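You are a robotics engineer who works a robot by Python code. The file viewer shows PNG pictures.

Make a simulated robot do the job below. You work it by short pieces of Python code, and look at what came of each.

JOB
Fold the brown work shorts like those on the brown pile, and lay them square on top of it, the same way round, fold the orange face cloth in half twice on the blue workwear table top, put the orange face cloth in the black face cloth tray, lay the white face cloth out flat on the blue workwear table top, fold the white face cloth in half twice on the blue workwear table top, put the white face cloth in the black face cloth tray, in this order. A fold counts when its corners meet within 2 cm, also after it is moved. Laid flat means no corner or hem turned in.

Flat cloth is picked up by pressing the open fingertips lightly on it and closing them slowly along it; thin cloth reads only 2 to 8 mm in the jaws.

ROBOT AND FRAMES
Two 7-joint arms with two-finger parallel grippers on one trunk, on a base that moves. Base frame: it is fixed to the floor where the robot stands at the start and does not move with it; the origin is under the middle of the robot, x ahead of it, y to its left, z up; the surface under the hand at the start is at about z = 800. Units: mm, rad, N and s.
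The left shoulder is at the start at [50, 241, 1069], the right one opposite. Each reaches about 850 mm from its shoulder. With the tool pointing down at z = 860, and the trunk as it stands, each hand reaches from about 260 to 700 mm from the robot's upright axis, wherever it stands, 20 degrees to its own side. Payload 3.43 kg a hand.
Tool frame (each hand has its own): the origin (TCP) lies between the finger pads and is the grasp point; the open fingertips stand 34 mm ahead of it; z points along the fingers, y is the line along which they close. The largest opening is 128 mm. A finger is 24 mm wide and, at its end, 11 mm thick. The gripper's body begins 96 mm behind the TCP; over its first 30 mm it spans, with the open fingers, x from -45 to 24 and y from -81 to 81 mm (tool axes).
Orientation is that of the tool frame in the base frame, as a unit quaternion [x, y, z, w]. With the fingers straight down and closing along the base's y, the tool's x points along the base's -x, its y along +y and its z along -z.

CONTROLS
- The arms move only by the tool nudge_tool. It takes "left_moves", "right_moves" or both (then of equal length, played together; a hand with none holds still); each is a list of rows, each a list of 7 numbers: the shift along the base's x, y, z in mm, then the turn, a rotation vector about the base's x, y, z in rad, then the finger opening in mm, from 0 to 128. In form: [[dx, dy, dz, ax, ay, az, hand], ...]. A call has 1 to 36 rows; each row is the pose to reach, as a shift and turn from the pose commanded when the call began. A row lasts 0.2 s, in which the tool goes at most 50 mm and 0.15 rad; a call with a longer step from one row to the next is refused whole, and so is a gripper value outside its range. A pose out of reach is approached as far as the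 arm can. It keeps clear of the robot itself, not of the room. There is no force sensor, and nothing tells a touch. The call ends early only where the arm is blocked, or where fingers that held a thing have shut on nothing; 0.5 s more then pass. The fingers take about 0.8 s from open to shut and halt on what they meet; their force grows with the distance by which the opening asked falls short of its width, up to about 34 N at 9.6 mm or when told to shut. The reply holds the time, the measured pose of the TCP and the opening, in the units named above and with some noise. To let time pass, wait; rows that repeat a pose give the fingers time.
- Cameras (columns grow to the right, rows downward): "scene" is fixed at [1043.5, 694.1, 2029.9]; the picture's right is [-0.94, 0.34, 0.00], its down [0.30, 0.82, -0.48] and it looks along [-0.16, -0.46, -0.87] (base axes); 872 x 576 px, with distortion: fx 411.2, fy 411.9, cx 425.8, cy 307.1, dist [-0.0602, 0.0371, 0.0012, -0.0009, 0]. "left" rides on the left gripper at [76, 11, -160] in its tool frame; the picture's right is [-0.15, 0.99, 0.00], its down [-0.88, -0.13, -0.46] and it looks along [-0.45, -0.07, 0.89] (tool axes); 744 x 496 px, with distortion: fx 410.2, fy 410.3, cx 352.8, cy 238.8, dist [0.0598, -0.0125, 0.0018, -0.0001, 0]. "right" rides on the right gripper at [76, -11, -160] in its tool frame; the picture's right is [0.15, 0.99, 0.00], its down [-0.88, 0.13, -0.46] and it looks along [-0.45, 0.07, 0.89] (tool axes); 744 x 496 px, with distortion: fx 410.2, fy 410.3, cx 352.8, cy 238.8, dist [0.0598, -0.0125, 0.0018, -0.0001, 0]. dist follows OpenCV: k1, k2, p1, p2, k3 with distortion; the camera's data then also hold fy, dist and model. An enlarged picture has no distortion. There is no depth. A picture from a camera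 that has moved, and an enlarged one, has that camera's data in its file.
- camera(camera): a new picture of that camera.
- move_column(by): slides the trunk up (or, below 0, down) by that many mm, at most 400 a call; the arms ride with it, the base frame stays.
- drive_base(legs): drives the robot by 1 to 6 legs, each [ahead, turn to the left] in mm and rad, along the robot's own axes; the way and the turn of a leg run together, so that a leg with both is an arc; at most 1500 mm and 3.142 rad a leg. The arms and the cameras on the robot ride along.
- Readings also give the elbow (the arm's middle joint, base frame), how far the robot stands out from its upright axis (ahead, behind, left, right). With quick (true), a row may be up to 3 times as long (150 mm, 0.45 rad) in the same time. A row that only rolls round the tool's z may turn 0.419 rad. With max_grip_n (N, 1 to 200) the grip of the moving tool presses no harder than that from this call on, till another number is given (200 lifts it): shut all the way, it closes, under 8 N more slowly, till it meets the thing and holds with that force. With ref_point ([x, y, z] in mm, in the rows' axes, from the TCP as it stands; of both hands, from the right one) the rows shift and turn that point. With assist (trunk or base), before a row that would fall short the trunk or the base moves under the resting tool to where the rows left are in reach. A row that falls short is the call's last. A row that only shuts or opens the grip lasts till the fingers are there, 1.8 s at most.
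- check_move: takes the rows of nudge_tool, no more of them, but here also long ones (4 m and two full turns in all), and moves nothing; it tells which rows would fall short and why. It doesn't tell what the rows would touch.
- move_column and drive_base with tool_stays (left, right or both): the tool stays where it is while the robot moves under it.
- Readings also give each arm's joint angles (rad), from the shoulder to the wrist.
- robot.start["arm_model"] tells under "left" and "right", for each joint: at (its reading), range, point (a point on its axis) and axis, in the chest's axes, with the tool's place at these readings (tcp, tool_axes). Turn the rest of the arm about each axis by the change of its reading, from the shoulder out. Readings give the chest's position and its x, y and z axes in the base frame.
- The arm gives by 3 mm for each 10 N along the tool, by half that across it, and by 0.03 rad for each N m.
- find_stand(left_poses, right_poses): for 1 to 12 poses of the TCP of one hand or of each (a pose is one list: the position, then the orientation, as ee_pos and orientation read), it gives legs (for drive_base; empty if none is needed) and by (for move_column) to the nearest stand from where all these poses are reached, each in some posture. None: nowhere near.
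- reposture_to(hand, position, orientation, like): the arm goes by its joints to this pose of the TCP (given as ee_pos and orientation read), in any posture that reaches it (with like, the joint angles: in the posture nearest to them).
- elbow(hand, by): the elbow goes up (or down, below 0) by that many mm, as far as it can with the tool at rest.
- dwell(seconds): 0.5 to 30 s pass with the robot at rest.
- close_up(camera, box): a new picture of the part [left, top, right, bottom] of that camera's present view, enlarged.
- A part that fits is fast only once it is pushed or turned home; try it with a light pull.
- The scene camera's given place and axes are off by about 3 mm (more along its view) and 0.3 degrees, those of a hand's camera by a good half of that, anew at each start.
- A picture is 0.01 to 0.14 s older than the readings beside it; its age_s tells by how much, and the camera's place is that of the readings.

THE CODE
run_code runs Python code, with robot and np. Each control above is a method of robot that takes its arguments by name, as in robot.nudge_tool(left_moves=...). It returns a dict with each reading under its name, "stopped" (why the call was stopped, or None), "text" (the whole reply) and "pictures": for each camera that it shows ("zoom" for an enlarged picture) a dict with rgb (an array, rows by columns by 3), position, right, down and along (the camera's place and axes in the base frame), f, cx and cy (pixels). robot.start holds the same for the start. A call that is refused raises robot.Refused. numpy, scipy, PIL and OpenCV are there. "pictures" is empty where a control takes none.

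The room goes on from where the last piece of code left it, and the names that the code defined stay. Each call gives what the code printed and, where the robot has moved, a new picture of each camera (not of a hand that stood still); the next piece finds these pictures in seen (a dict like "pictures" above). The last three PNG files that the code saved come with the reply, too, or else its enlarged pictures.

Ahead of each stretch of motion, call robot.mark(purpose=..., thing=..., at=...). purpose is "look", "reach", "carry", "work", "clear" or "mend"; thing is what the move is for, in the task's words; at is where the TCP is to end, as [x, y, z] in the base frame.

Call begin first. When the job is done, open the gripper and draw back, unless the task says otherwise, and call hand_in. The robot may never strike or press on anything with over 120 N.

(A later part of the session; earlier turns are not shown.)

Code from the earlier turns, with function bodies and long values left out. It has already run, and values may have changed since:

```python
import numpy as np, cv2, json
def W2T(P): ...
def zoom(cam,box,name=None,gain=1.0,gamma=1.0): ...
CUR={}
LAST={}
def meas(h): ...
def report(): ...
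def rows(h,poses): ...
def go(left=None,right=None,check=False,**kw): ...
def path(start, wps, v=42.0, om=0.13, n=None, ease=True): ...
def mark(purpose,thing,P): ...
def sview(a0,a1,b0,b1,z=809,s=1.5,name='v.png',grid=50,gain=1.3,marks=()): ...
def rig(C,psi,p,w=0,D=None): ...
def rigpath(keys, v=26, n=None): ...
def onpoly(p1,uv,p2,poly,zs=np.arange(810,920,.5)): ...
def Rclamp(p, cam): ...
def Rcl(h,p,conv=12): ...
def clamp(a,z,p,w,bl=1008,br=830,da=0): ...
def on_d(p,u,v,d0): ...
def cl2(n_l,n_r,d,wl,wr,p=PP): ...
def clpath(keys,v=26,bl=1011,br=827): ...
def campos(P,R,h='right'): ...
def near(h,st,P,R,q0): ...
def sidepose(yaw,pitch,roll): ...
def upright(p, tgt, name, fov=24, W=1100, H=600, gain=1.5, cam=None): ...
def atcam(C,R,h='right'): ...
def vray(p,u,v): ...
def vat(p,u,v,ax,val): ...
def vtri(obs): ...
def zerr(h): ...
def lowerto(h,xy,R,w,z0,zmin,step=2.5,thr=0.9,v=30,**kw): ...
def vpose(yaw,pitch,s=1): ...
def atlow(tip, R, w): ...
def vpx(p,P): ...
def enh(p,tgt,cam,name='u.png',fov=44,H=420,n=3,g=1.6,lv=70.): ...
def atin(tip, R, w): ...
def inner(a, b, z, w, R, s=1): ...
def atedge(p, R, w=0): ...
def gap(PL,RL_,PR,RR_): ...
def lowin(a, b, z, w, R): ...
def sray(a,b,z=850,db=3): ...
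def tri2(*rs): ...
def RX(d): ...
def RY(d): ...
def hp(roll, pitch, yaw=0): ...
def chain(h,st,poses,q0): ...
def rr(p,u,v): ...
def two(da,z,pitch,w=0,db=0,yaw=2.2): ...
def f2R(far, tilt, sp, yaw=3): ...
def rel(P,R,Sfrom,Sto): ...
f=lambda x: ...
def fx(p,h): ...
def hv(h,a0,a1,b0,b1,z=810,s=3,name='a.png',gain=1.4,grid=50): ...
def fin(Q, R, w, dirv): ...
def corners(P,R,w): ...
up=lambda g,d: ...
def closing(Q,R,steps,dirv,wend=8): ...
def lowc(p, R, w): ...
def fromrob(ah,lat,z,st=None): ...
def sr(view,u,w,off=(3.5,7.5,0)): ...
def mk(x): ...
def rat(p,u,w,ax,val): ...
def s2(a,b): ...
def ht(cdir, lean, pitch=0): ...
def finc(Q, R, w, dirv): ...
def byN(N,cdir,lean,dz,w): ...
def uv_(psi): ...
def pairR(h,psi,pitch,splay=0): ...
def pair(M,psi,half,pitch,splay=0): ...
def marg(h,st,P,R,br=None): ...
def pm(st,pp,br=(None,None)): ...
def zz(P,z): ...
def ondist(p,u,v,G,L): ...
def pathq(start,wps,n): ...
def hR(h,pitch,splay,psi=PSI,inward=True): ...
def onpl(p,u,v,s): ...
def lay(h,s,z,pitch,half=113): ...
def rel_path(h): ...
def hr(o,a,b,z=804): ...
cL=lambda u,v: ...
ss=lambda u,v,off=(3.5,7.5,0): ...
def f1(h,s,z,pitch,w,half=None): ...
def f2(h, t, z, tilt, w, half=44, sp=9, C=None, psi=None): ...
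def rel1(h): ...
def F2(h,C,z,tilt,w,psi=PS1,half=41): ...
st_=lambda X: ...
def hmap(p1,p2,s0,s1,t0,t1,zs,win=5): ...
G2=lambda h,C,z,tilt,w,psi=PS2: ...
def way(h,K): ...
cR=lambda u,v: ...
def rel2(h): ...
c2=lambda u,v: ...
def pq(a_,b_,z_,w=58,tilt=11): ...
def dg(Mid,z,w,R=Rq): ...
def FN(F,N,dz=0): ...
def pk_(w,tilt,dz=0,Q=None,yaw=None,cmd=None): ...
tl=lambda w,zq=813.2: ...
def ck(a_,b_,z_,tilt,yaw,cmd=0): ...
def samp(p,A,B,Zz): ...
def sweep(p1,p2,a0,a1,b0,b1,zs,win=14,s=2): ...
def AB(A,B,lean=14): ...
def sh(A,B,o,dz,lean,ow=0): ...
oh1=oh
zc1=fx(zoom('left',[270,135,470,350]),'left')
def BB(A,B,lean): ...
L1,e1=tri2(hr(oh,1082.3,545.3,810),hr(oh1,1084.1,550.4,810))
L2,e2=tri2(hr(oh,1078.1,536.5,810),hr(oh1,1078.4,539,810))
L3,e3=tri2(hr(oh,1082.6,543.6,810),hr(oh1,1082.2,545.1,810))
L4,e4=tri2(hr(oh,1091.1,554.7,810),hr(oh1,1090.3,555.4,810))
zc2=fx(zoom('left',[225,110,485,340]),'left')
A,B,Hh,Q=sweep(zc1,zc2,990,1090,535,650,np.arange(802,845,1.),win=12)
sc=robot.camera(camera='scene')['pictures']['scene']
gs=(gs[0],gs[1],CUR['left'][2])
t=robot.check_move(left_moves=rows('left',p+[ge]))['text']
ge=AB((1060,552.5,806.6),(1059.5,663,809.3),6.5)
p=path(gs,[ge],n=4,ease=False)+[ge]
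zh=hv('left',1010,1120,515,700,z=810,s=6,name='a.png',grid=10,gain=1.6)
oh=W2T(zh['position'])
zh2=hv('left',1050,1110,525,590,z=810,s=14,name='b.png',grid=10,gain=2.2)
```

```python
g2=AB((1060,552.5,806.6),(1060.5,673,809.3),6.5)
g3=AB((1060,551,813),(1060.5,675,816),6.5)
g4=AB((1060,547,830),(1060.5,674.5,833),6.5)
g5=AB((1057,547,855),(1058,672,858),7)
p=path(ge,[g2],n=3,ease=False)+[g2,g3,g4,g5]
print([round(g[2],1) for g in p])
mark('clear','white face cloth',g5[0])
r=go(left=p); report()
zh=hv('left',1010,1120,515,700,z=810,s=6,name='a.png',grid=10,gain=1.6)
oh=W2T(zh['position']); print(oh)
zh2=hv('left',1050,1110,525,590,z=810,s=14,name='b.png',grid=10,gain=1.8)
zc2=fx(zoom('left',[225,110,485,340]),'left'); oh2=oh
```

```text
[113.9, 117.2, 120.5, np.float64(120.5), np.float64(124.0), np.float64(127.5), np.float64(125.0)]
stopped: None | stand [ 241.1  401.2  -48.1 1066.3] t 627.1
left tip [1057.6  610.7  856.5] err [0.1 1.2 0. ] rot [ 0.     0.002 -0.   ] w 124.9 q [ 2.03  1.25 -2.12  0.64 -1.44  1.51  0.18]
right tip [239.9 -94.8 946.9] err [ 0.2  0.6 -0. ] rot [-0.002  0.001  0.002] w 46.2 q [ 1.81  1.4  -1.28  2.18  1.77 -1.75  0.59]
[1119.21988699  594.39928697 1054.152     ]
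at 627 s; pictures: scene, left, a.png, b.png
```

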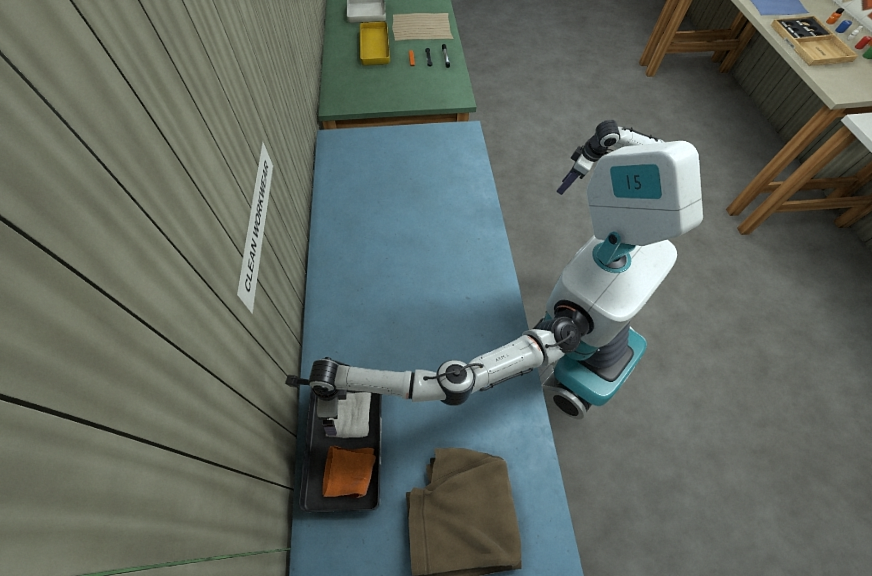

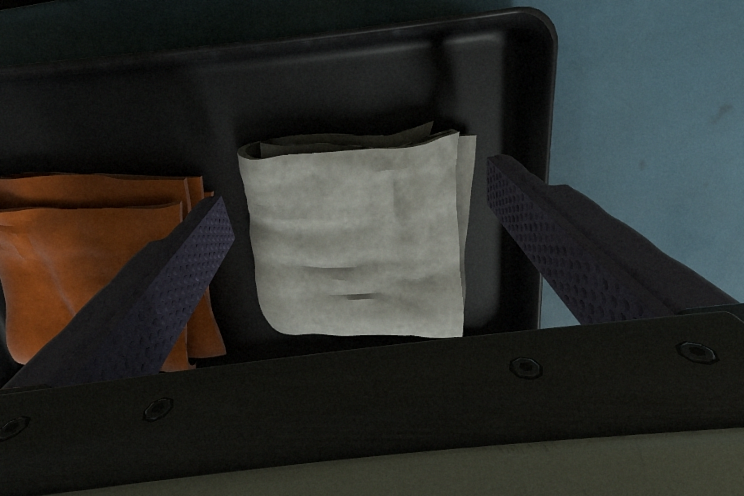

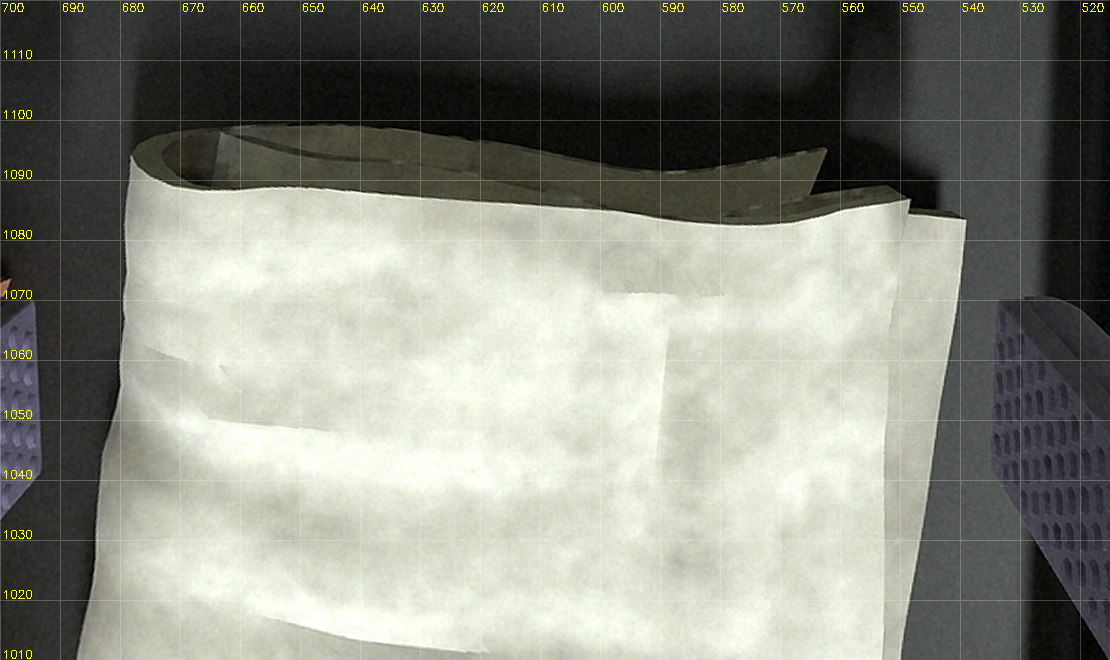

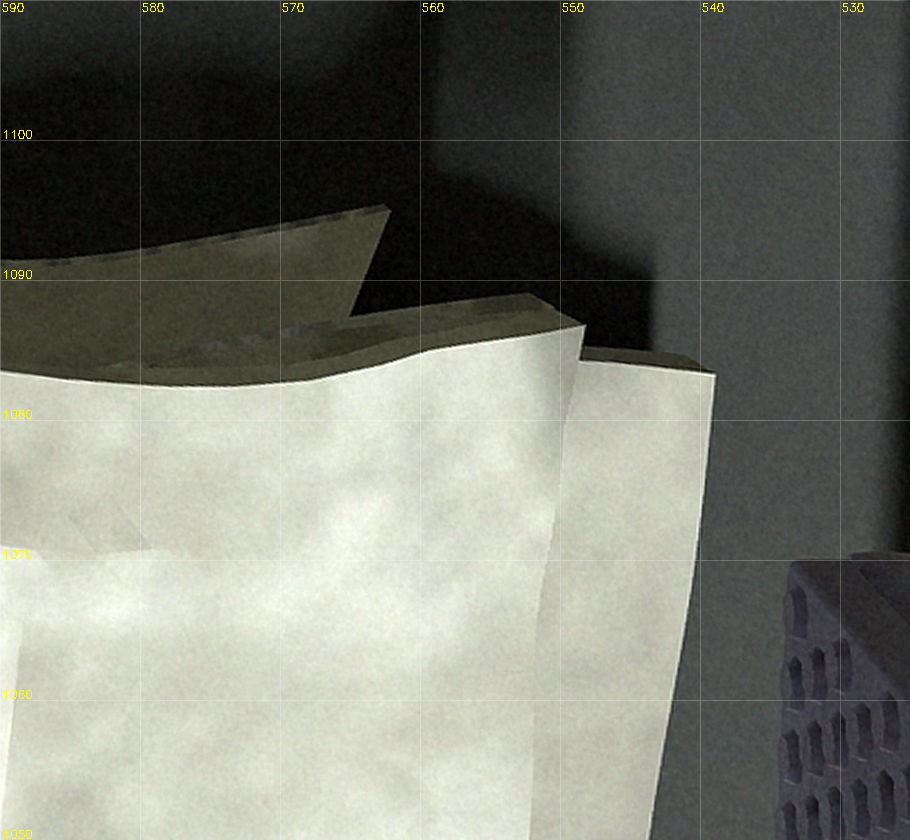

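```python
gc=AB((1071,549.5,805.5),(1088,590,805),10)
ge=AB((1073,551,805.5),(1087.5,575,805),10)
print(gc[2],ge[2]); print(corners(*gc).round(1))
hov=up(gc,(-6,3,46))
p=path(CUR['left'],[hov],v=25)
t=robot.check_move(left_moves=rows('left',p+[gc,ge]))['text']; print(len(p),t[:400])
if 'every row' in t:
    mark('reach','loose corners of the white face cloth',gc[0])
    r=go(left=p); report()
    zh=hv('left',1035,1120,515,610,z=810,s=10,name='a.png',grid=10,gain=1.6)
    oh=W2T(zh['position']); print(oh)
```

```text
43.9260742611948 28.044607324760317
[[1088.   590.   805. ]
 [1109.8  580.9  809.2]
 [1092.3  600.1  804.9]
 [1114.1  591.   809. ]
 [1071.   549.5  805.5]
 [1092.8  540.4  809.7]
 [1066.7  539.4  805.6]
 [1088.6  530.3  809.8]]
4 every row is in reach
stopped: None | stand [ 241.1  401.2  -48.1 1066.3] t 628.5
left tip [1074.   572.7  851.4] err [ 0.5 -0.1  0.2] rot [ 0.003 -0.001  0.   ] w 43.7 q [ 1.95  1.21 -2.05  0.6  -1.35  1.44 -0.21]
right tip [239.8 -94.8 946.9] err [ 0.1  0.6 -0. ] rot [-0.002  0.001  0.002] w 46.2 q [ 1.8   1.4  -1.28  2.18  1.77 -1.75  0.59]
[1117.29998646  544.45408879 1052.6431    ]
at 628 s; pictures: scene, left, a.png
```

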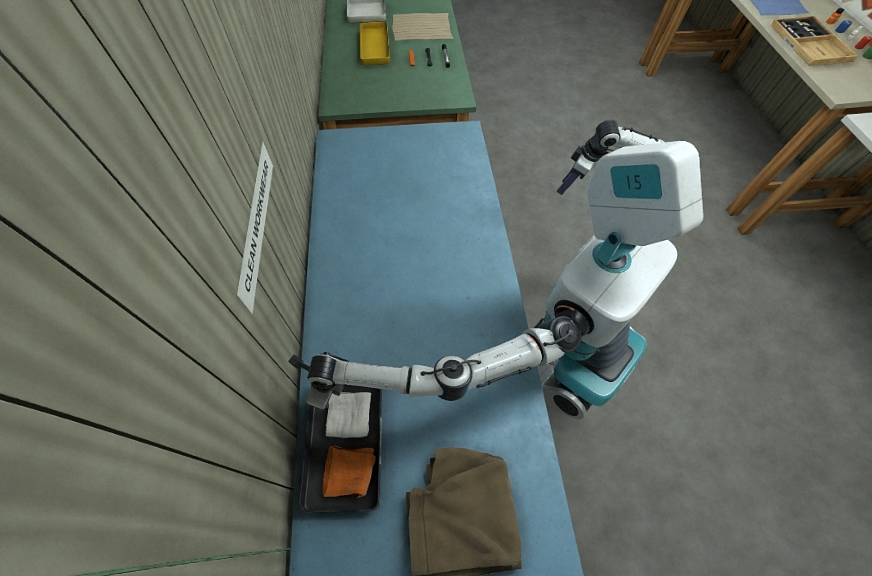

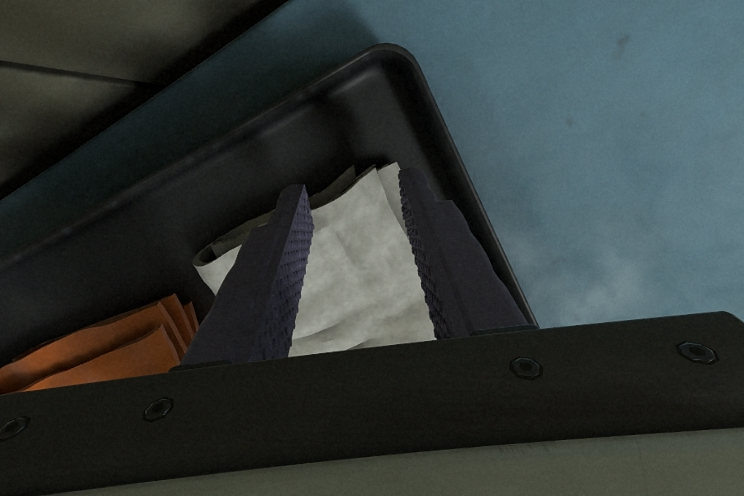

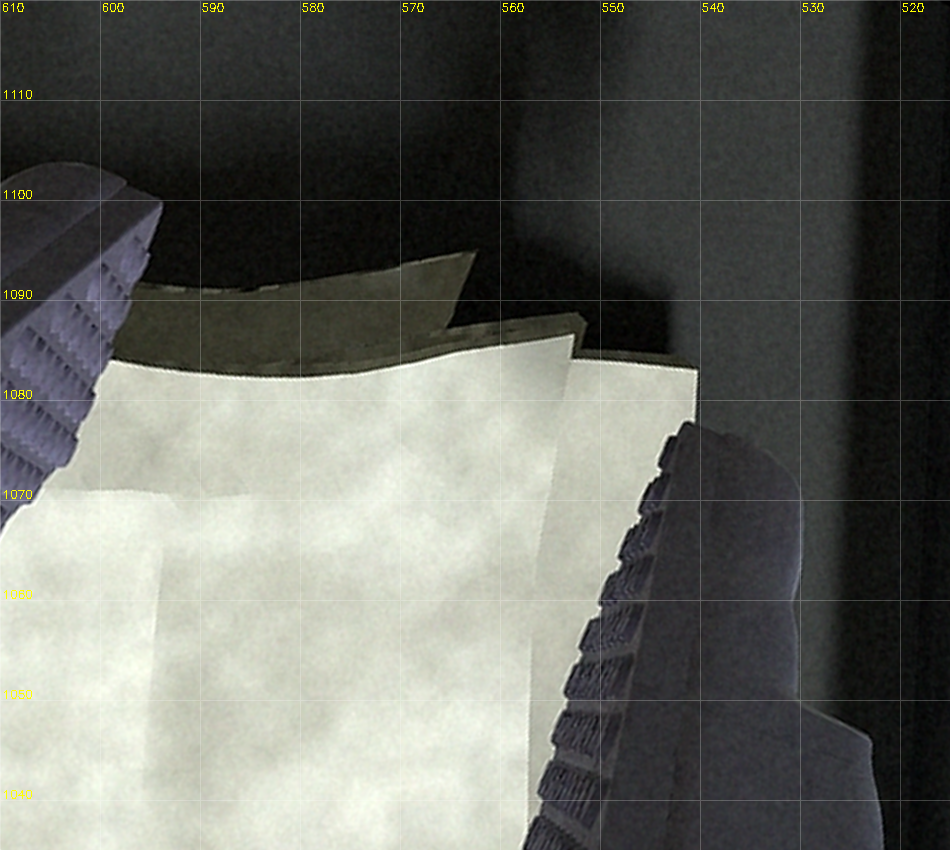

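```python
gc=AB((1070.5,549.5,805.5),(1087,590,805),9.5); gc=(gc[0],gc[1],CUR['left'][2])
p=path(CUR['left'],[up(gc,(1,0,32)),up(gc,(1,0,10)),gc],v=9)
t=robot.check_move(left_moves=rows('left',p))['text']; print(len(p),t[:400])
if 'every row' in t:
    mark('reach','loose corners of the white face cloth',gc[0])
    r=go(left=p); report()
    P,R=meas('left'); print(corners(P,R,LAST['left_width']).round(1))
    zh=hv('left',1035,1120,515,610,z=808,s=10,name='a.png',grid=10,gain=2)
    oh=W2T(zh['position']); print(oh)
```

```text
7 every row is in reach
stopped: None | stand [ 241.1  401.2  -48.1 1066.4] t 630.2
left tip [1079.   569.8  807.8] err [0.2 0.1 2.5] rot [-0.    -0.001 -0.002] w 43.7 q [ 1.78  1.18 -2.02  0.52 -1.26  1.36 -0.24]
right tip [239.5 -94.9 946.8] err [-0.2  0.5 -0.1] rot [-0.002 -0.001  0.002] w 46.2 q [ 1.8   1.4  -1.28  2.18  1.77 -1.75  0.59]
[[1087.3  590.   807.5]
 [1109.2  581.1  811.5]
 [1091.5  600.2  807.4]
 [1113.4  591.3  811.4]
 [1070.7  549.6  808. ]
 [1092.6  540.7  812. ]
 [1066.6  539.4  808.2]
 [1088.5  530.5  812.1]]
[1124.13378185  541.93248357 1008.753     ]
at 630 s; pictures: scene, left, a.png
```

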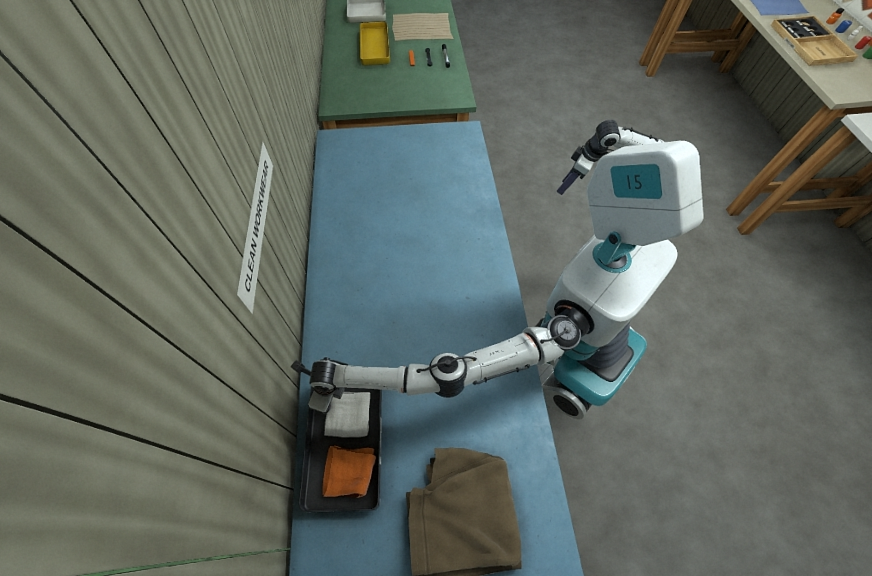

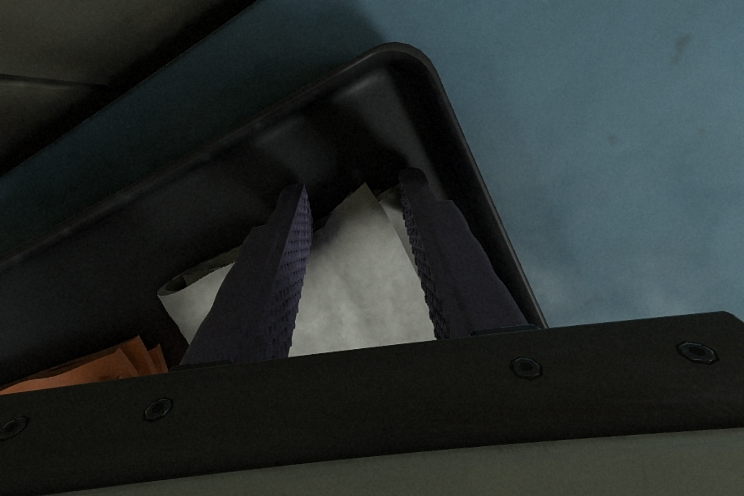

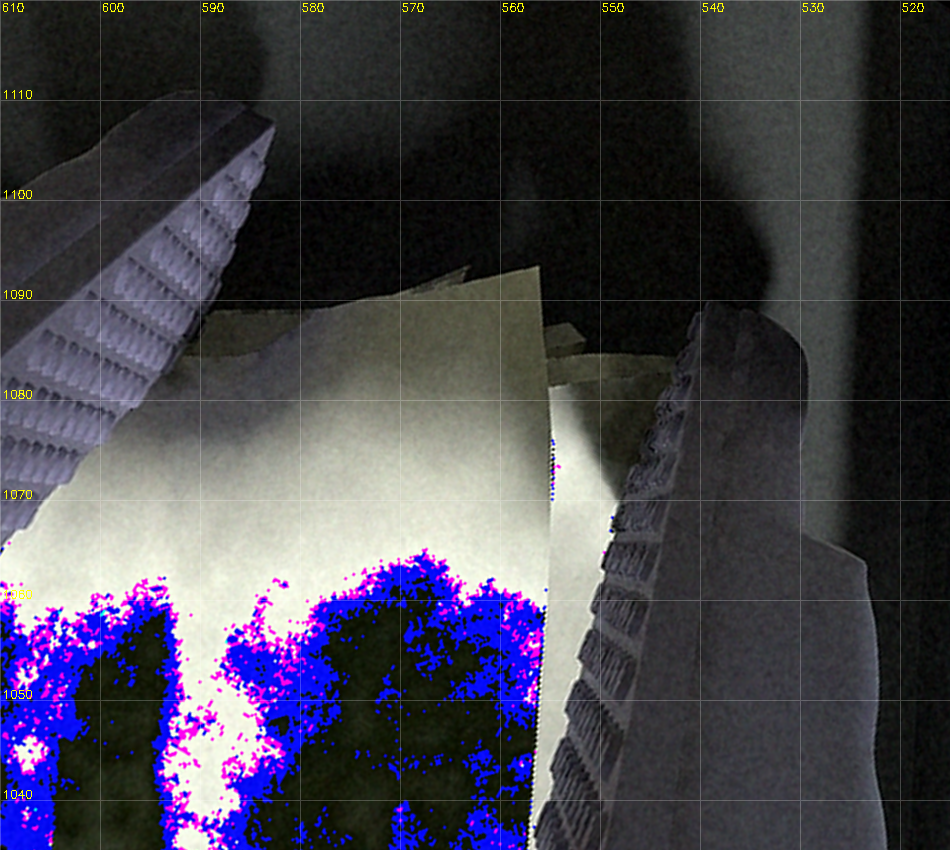

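```python
z1=zoom('left',[290,170,414,253],'z1.png',gain=2.5,gamma=.7)
z2=zoom('left',[150,225,274,308],'z2.png',gain=2.5,gamma=.7)
```

```text
at 630 s; pictures: z1.png, z2.png
```

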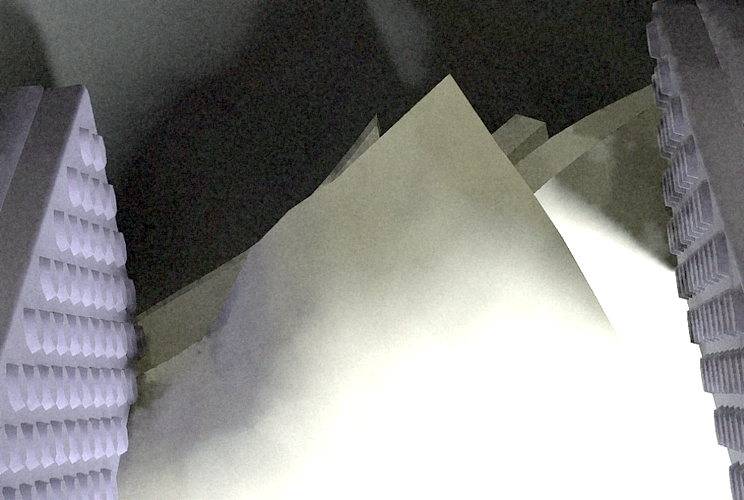

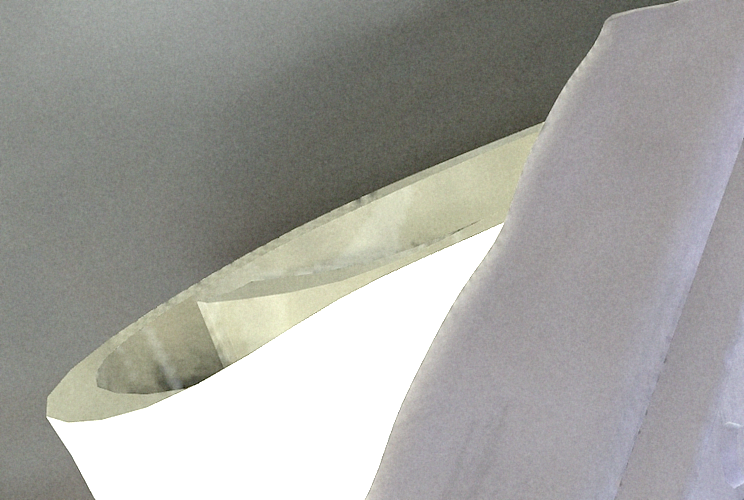

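```python
g1=AB((1070.5,549.5,806.2),(1085.5,587,805),9.5)
ge=AB((1072,550.5,806.2),(1085.5,575,805.2),9.5)
print(g1[2],ge[2])
p=[g1]+path(g1,[ge],n=4,ease=False)+[ge]
print([round(g[2],1) for g in p])
t=robot.check_move(left_moves=rows('left',p))['text']; print(t[:400])
if 'every row' in t:
    mark('work','loose corners of the white face cloth',ge[0])
    r=go(left=p); report()
    P,R=meas('left'); print(corners(P,R,LAST['left_width']).round(1))
    zh=hv('left',1035,1120,515,610,z=810,s=10,name='a.png',grid=10,gain=1.8)
    oh=W2T(zh['position']); print(oh)
    z1=zoom('left',[290,160,414,243],'z1.png',gain=2.5,gamma=.7)
```

```text
40.406558873529434 27.99107000455681
[np.float64(40.4), 37.3, 34.2, 31.1, 28.0, np.float64(28.0)]
every row is in reach
stopped: None | stand [ 241.1  401.2  -48.1 1066.3] t 631.6
left tip [1078.5  564.1  807.6] err [-0.3  1.3  1.9] rot [ 0.002 -0.006  0.004] w 28.6 q [ 1.75  1.15 -1.99  0.45 -1.21  1.38 -0.39]
right tip [239.4 -94.9 946.8] err [-0.3  0.4 -0.1] rot [-0.002 -0.001  0.002] w 46.2 q [ 1.8   1.4  -1.28  2.18  1.77 -1.75  0.59]
[[1085.5  576.6  807.1]
 [1106.4  565.4  811.2]
 [1090.8  586.3  806.8]
 [1111.6  575.1  810.8]
 [1071.8  551.5  808. ]
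 [1092.7  540.3  812.1]
 [1066.6  541.9  808.4]
 [1087.4  530.7  812.4]]
[1122.03292417  534.99355328 1008.54695   ]
at 632 s; pictures: scene, left, a.png, z1.png
```

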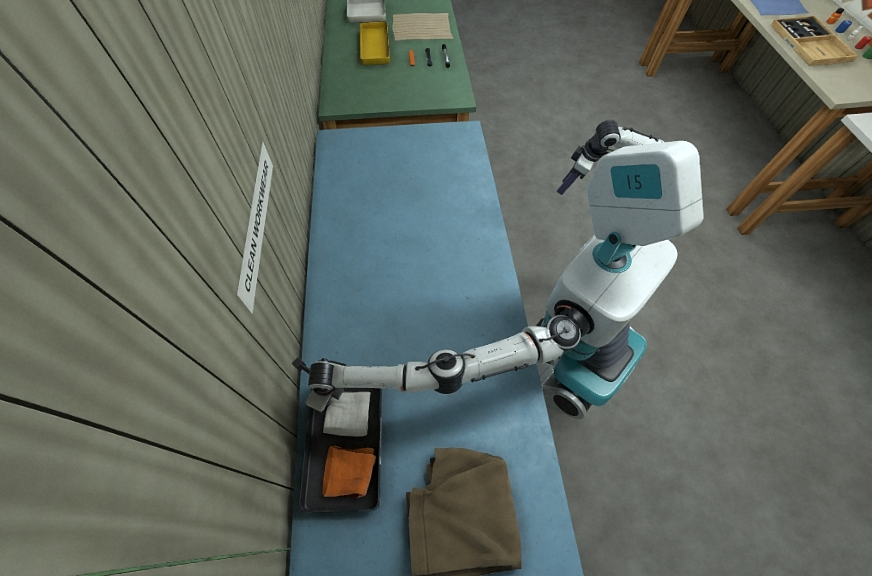

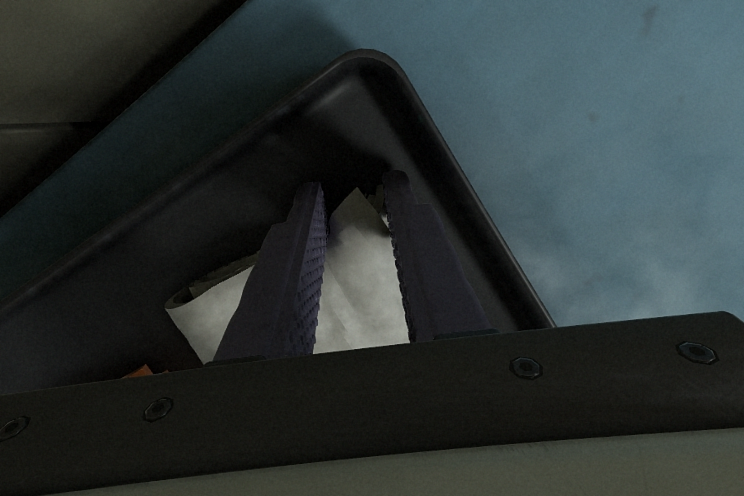

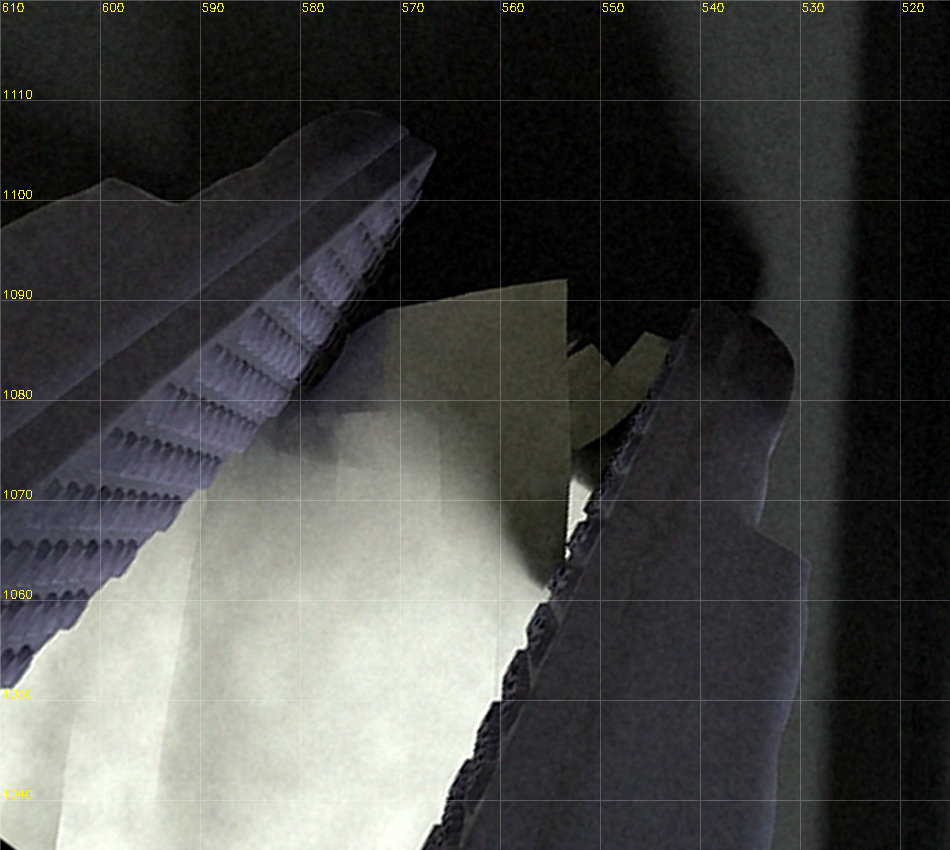

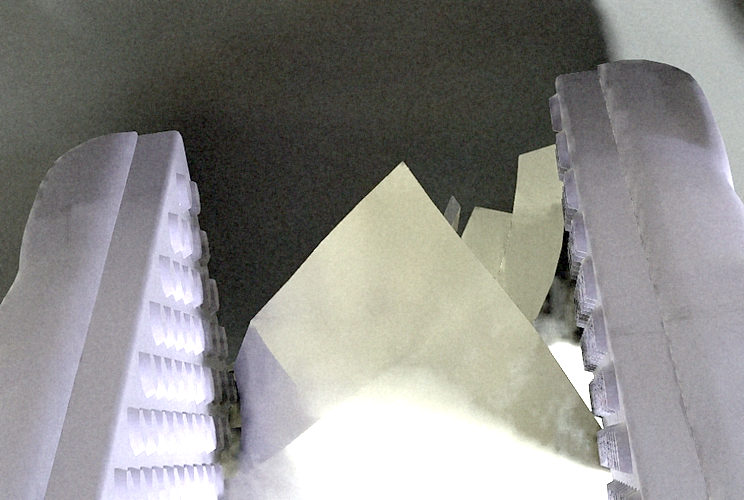

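```python
od=np.array([.9,-.43,0])
A0=(1072,550.5,806.2);B0=(1085.5,575,805.2)
hov=AB((1056,548,856),(1082,598,856),11)
p=[sh(A0,B0,1,5.5,10),sh(A0,B0,6,10,11.5),sh(A0,B0,12,16,13.5,5),sh(A0,B0,13,28,13.5,11),sh(A0,B0,7,42,12.5,19),sh(A0,B0,-4,50,11.5,24),hov]
for g in p: c=corners(*g); print(c[:,1].min().round(1),c[:,0].max().round(1),c[:,2].min().round(1),round(g[2],1),(g[0]+g[1]@np.array([76,11,-160]))[0].round(),end=' | ')
t=robot.check_move(left_moves=rows('left',p))['text']; print(t[:400])
if 'every row' in t:
    mark('clear','white face cloth',hov[0])
    r=go(left=p); report()
    zh=hv('left',1035,1120,515,610,z=810,s=10,name='a.png',grid=10,gain=1.6)
    oh=W2T(zh['position']); print(oh)
    z1=zoom('left',[290,130,430,224],'z1.png',gain=1.8,gamma=.8)
```

```text
529.2 1112.5 810.3 28.0 1124.0 | 527.1 1116.9 814.8 28.0 1124.0 | 522.4 1123.3 820.7 33.0 1123.0 | 519.4 1125.7 832.6 39.0 1124.0 | 518.4 1122.3 846.5 47.0 1122.0 | 520.9 1113.7 854.4 52.0 1115.0 | 527.4 1108.0 856.0 56.4 1108.0 | every row is in reach
stopped: None | stand [ 241.1  401.2  -48.1 1066.3] t 633.5
left tip [1069.7  573.8  855.8] err [ 0.7  0.8 -0.2] rot [-0.002  0.001 -0.003] w 56.3 q [ 1.98  1.26 -2.02  0.69 -1.4   1.44 -0.25]
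right tip [239.9 -94.9 946.9] err [ 0.2  0.5 -0. ] rot [-0.002  0.001  0.002] w 46.2 q [ 1.8   1.4  -1.28  2.18  1.77 -1.75  0.59]
[1106.81702101  542.21919554 1057.62      ]
at 633 s; pictures: scene, left, a.png, z1.png
```

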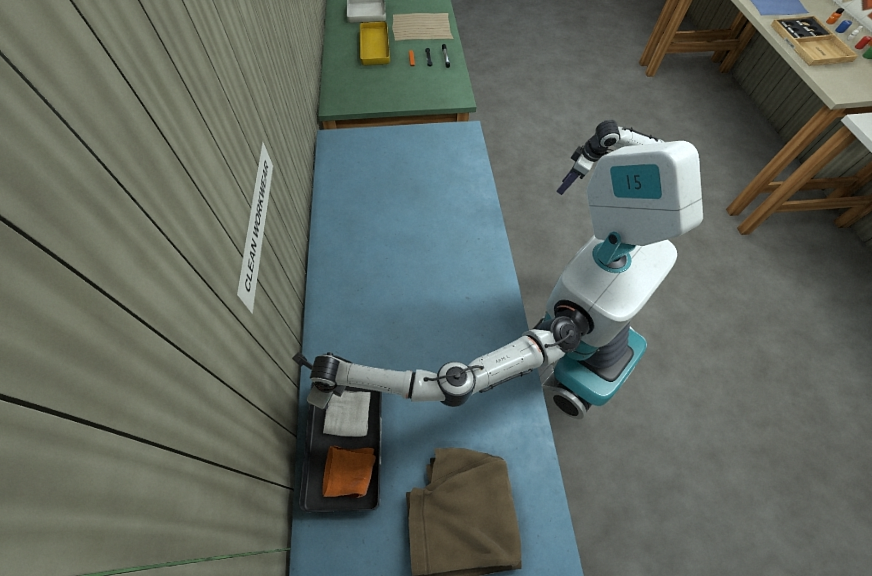

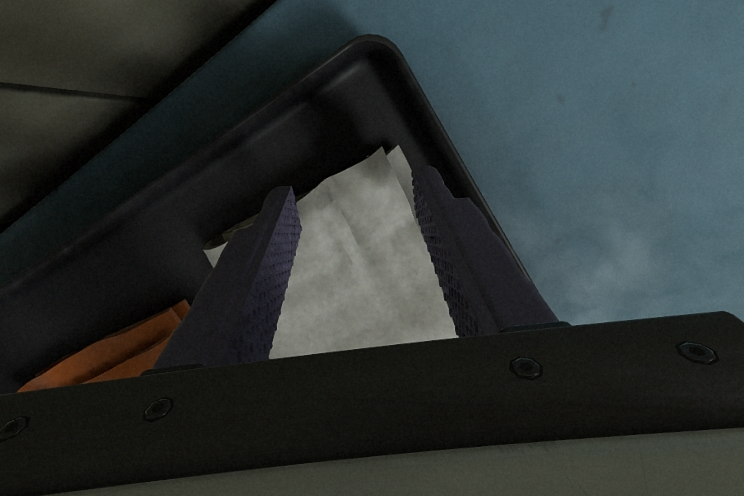

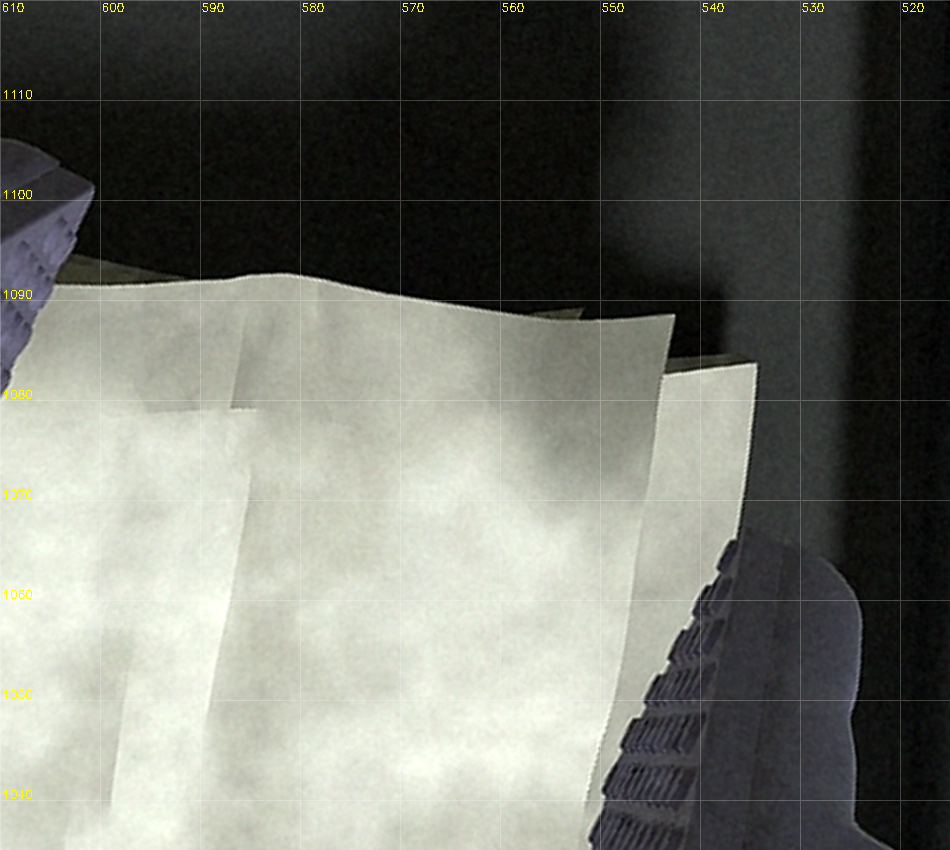

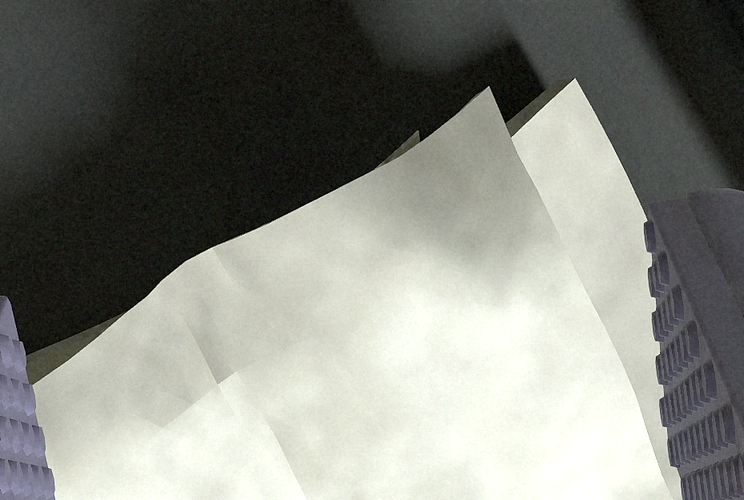

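```python
zh1=zh; oh1=oh; zc1=fx(zoom('left',[255,135,475,350]),'left')
g=up(CUR['left'],(-62,-10,8))
p=path(CUR['left'],[g],v=25)
mark('clear','white face cloth',g[0])
r=go(left=p); report()
zh=hv('left',1035,1120,515,610,z=810,s=10,name='a.png',grid=10,gain=1.6)
oh=W2T(zh['position']); print(oh)
zb=hv('left',950,1120,515,700,z=815,s=5,name='b.png',grid=20,gain=1.6)
```

```text
stopped: None | stand [ 241.1  401.2  -48.1 1066.3] t 634.7
left tip [1007.   563.9  864.4] err [-0.   0.9  0.4] rot [ 0.001 -0.002 -0.001] w 56.3 q [ 2.15  1.52 -1.97  1.21 -1.62  1.56  0.03]
right tip [239.9 -94.9 946.9] err [ 0.2  0.5 -0. ] rot [-0.002  0.001  0.002] w 46.2 q [ 1.8   1.4  -1.28  2.18  1.77 -1.75  0.59]
[1043.59577107  532.11421307 1066.41835   ]
at 635 s; pictures: scene, left, a.png, b.png
```

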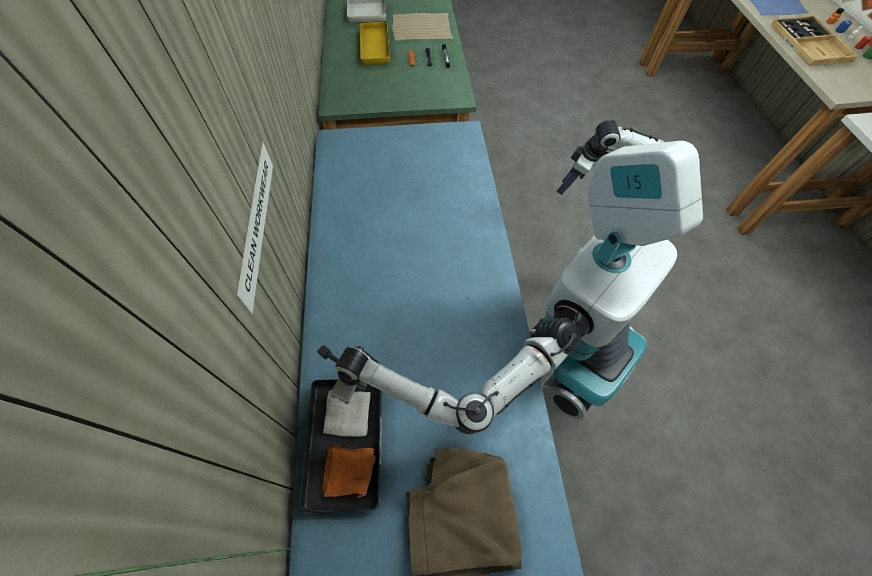

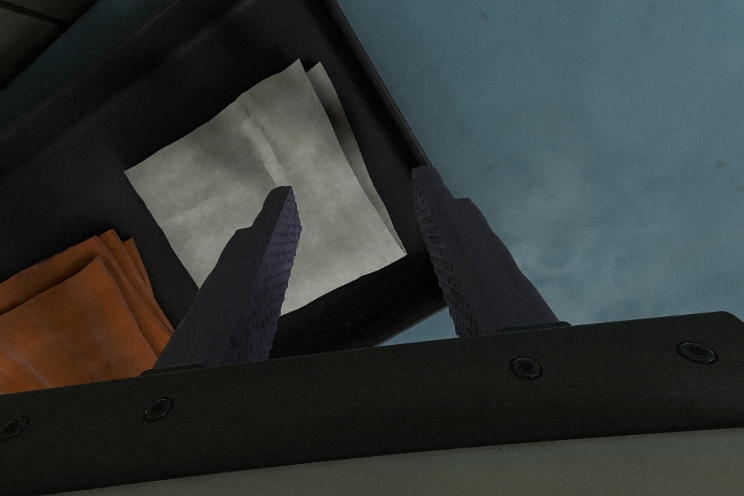

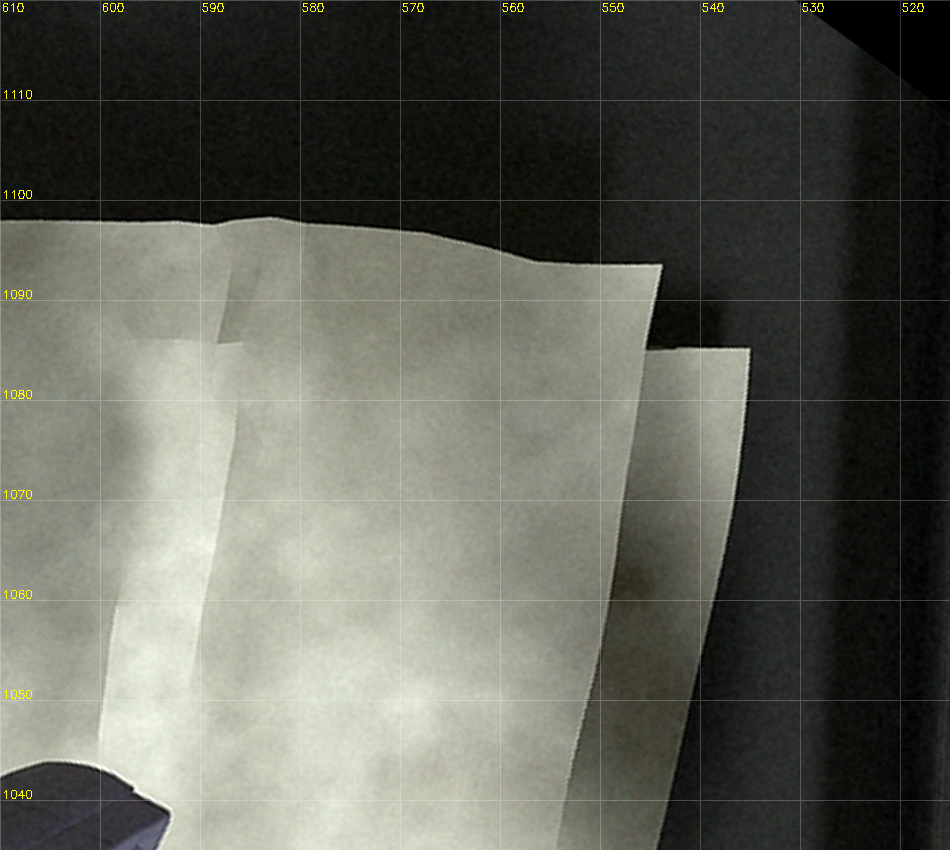

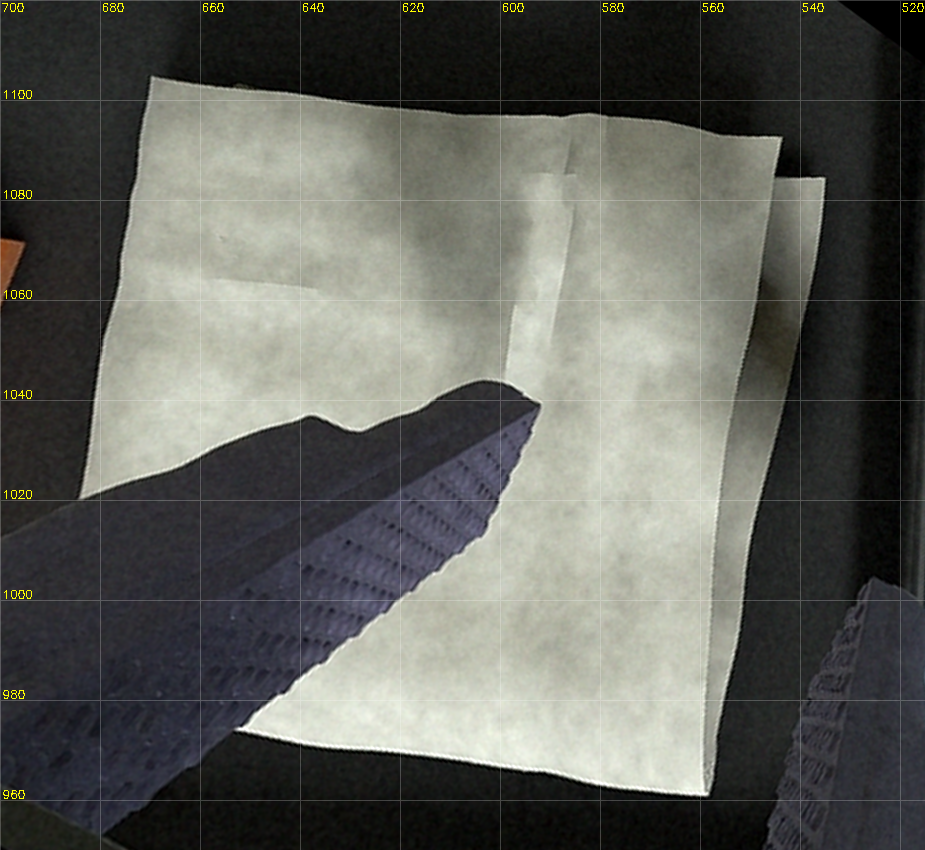

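```python
L1,e1=tri2(hr(oh,1093.6,543.8,810),hr(oh1,1088.5,542.6,810))
L2,e2=tri2(hr(oh,1085.2,535,810),hr(oh1,1083.6,534.4,810))
K,e3=tri2(hr(oh,1085.6,588.3,810),hr(oh1,1079.2,586.9,810))
print(L1,e1,L2,e2,K,e3)
zc2=fx(zoom('left',[110,45,420,260]),'left')
A,B,Hh,Q=sweep(zc1,zc2,990,1092,535,640,np.arange(802,848,1.),win=12)
print('      ',' '.join('%7d'%b for b in B[0,::16]))
for i in range(0,A.shape[0],16): print('%6d'%A[i,0],' '.join(('%4d/%2d'%(Hh[i,j],Q[i,j]*100) if Q[i,j]>.6 else '      -') for j in range(0,A.shape[1],16)))
sc=robot.camera(camera='scene')['pictures']['scene']
zs=sview(1040,1115,515,600,z=810,s=11,name='v.png',grid=10,gain=1.3)
z1=zoom('left',[280,45,420,270],'z1.png',gain=2.0,gamma=.8)
```

```text
[1089.9  542.7  829.2] [0.2, 0.2] [1084.2  534.8  816.5] [0.2, 0.2] [1081.8  582.9  833.5] [0.2, 0.2]
           640     632     624     616     608     600     592     584     576     568     560     552     544     536
  1092       -  847/66       -       -       -       -       -       -  835/67  834/87  834/89  830/93  830/85  819/71
  1084       -       -       -       -       -       -       -       -  835/71  836/77  836/61       -       -  817/81
  1076       -       -       -       -       -       -       -  835/82  835/81  835/76       -       -       -  819/79
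  1068       -       -       -       -       -       -       -  836/87  836/83  836/82       -       -       -  814/72
  1060       -       -       -       -       -       -  835/60  836/94  834/88  835/83  835/77  836/62       -  804/75
  1052       -       -  831/72  829/67  828/62       -  839/66  834/93  836/94  835/88  831/91  843/82       -       -
  1044       -       -       -       -  809/64       -  805/66  818/72  833/89  833/91  831/84  842/75       -       -
  1036       -       -       -       -  802/63       -       -       -  832/85  834/88  834/88       -       -       -
  1028       -       -       -       -       -       -       -       -  831/92  833/90  833/82       -       -       -
  1020       -       -       -       -       -       -       -  829/79  832/93  834/90  811/67       -       -       -
  1012       -       -       -       -       -       -       -  829/86  832/93  834/80       -       -       -       -
  1004       -       -       -       -       -       -  830/73  831/87  833/89  834/63       -       -       -       -
   996       -       -       -       -       -       -  847/67  833/92  834/80       -       -       -       -       -
at 635 s; pictures: v.png, z1.png
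```

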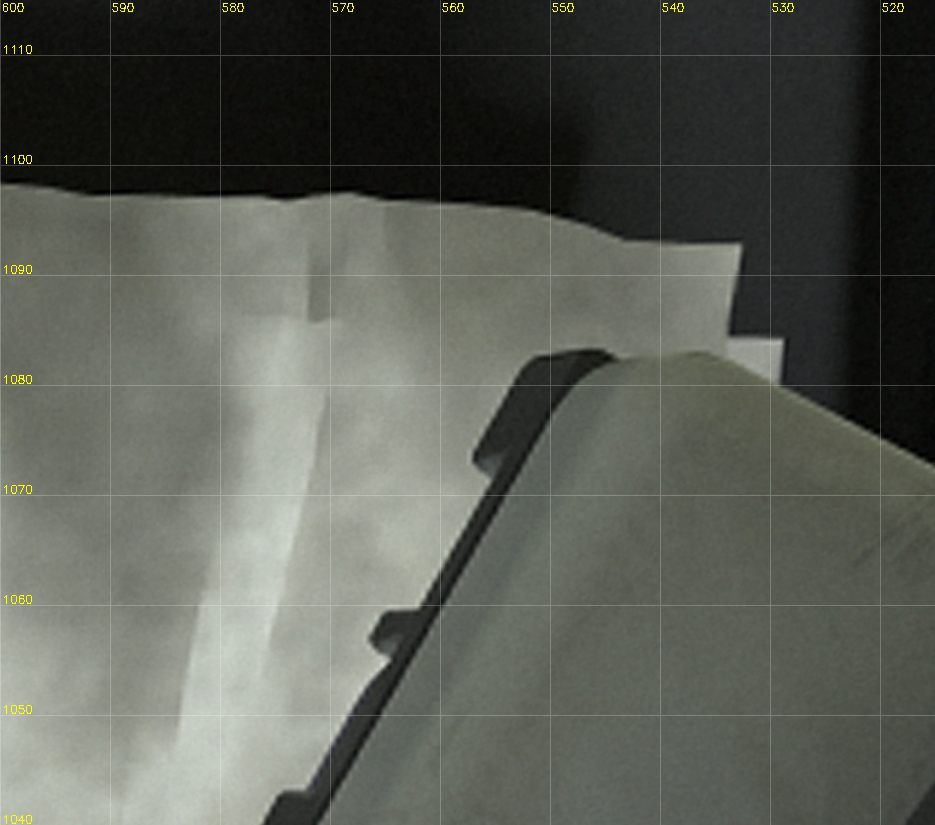

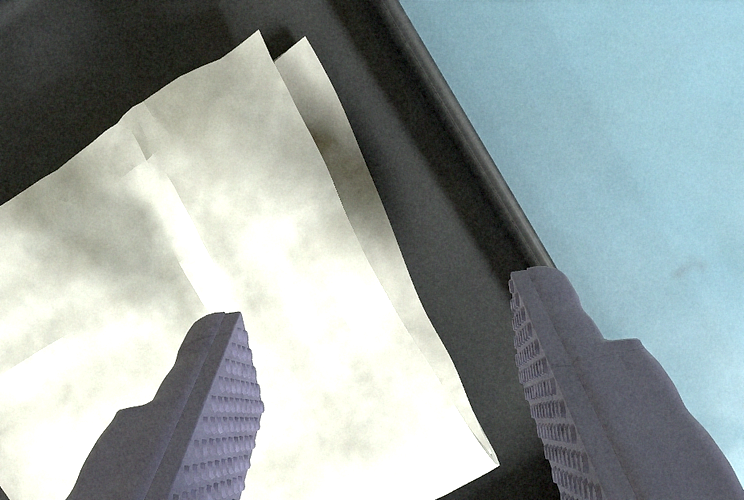

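```python
zo=hv('left',1040,1110,680,750,z=810,s=12,name='a.png',grid=10,gain=2.2)
zs=sview(1040,1110,680,750,z=810,s=12,name='v.png',grid=10,gain=1.6)
oh=W2T(zo['position']); print(oh)
zs2=sview(935,1150,510,900,z=815,s=3,name='b.png',grid=50,gain=1.3)
```

```text
[1043.59577107  532.11421307 1066.41835   ]
at 635 s; pictures: a.png, v.png, b.png
```

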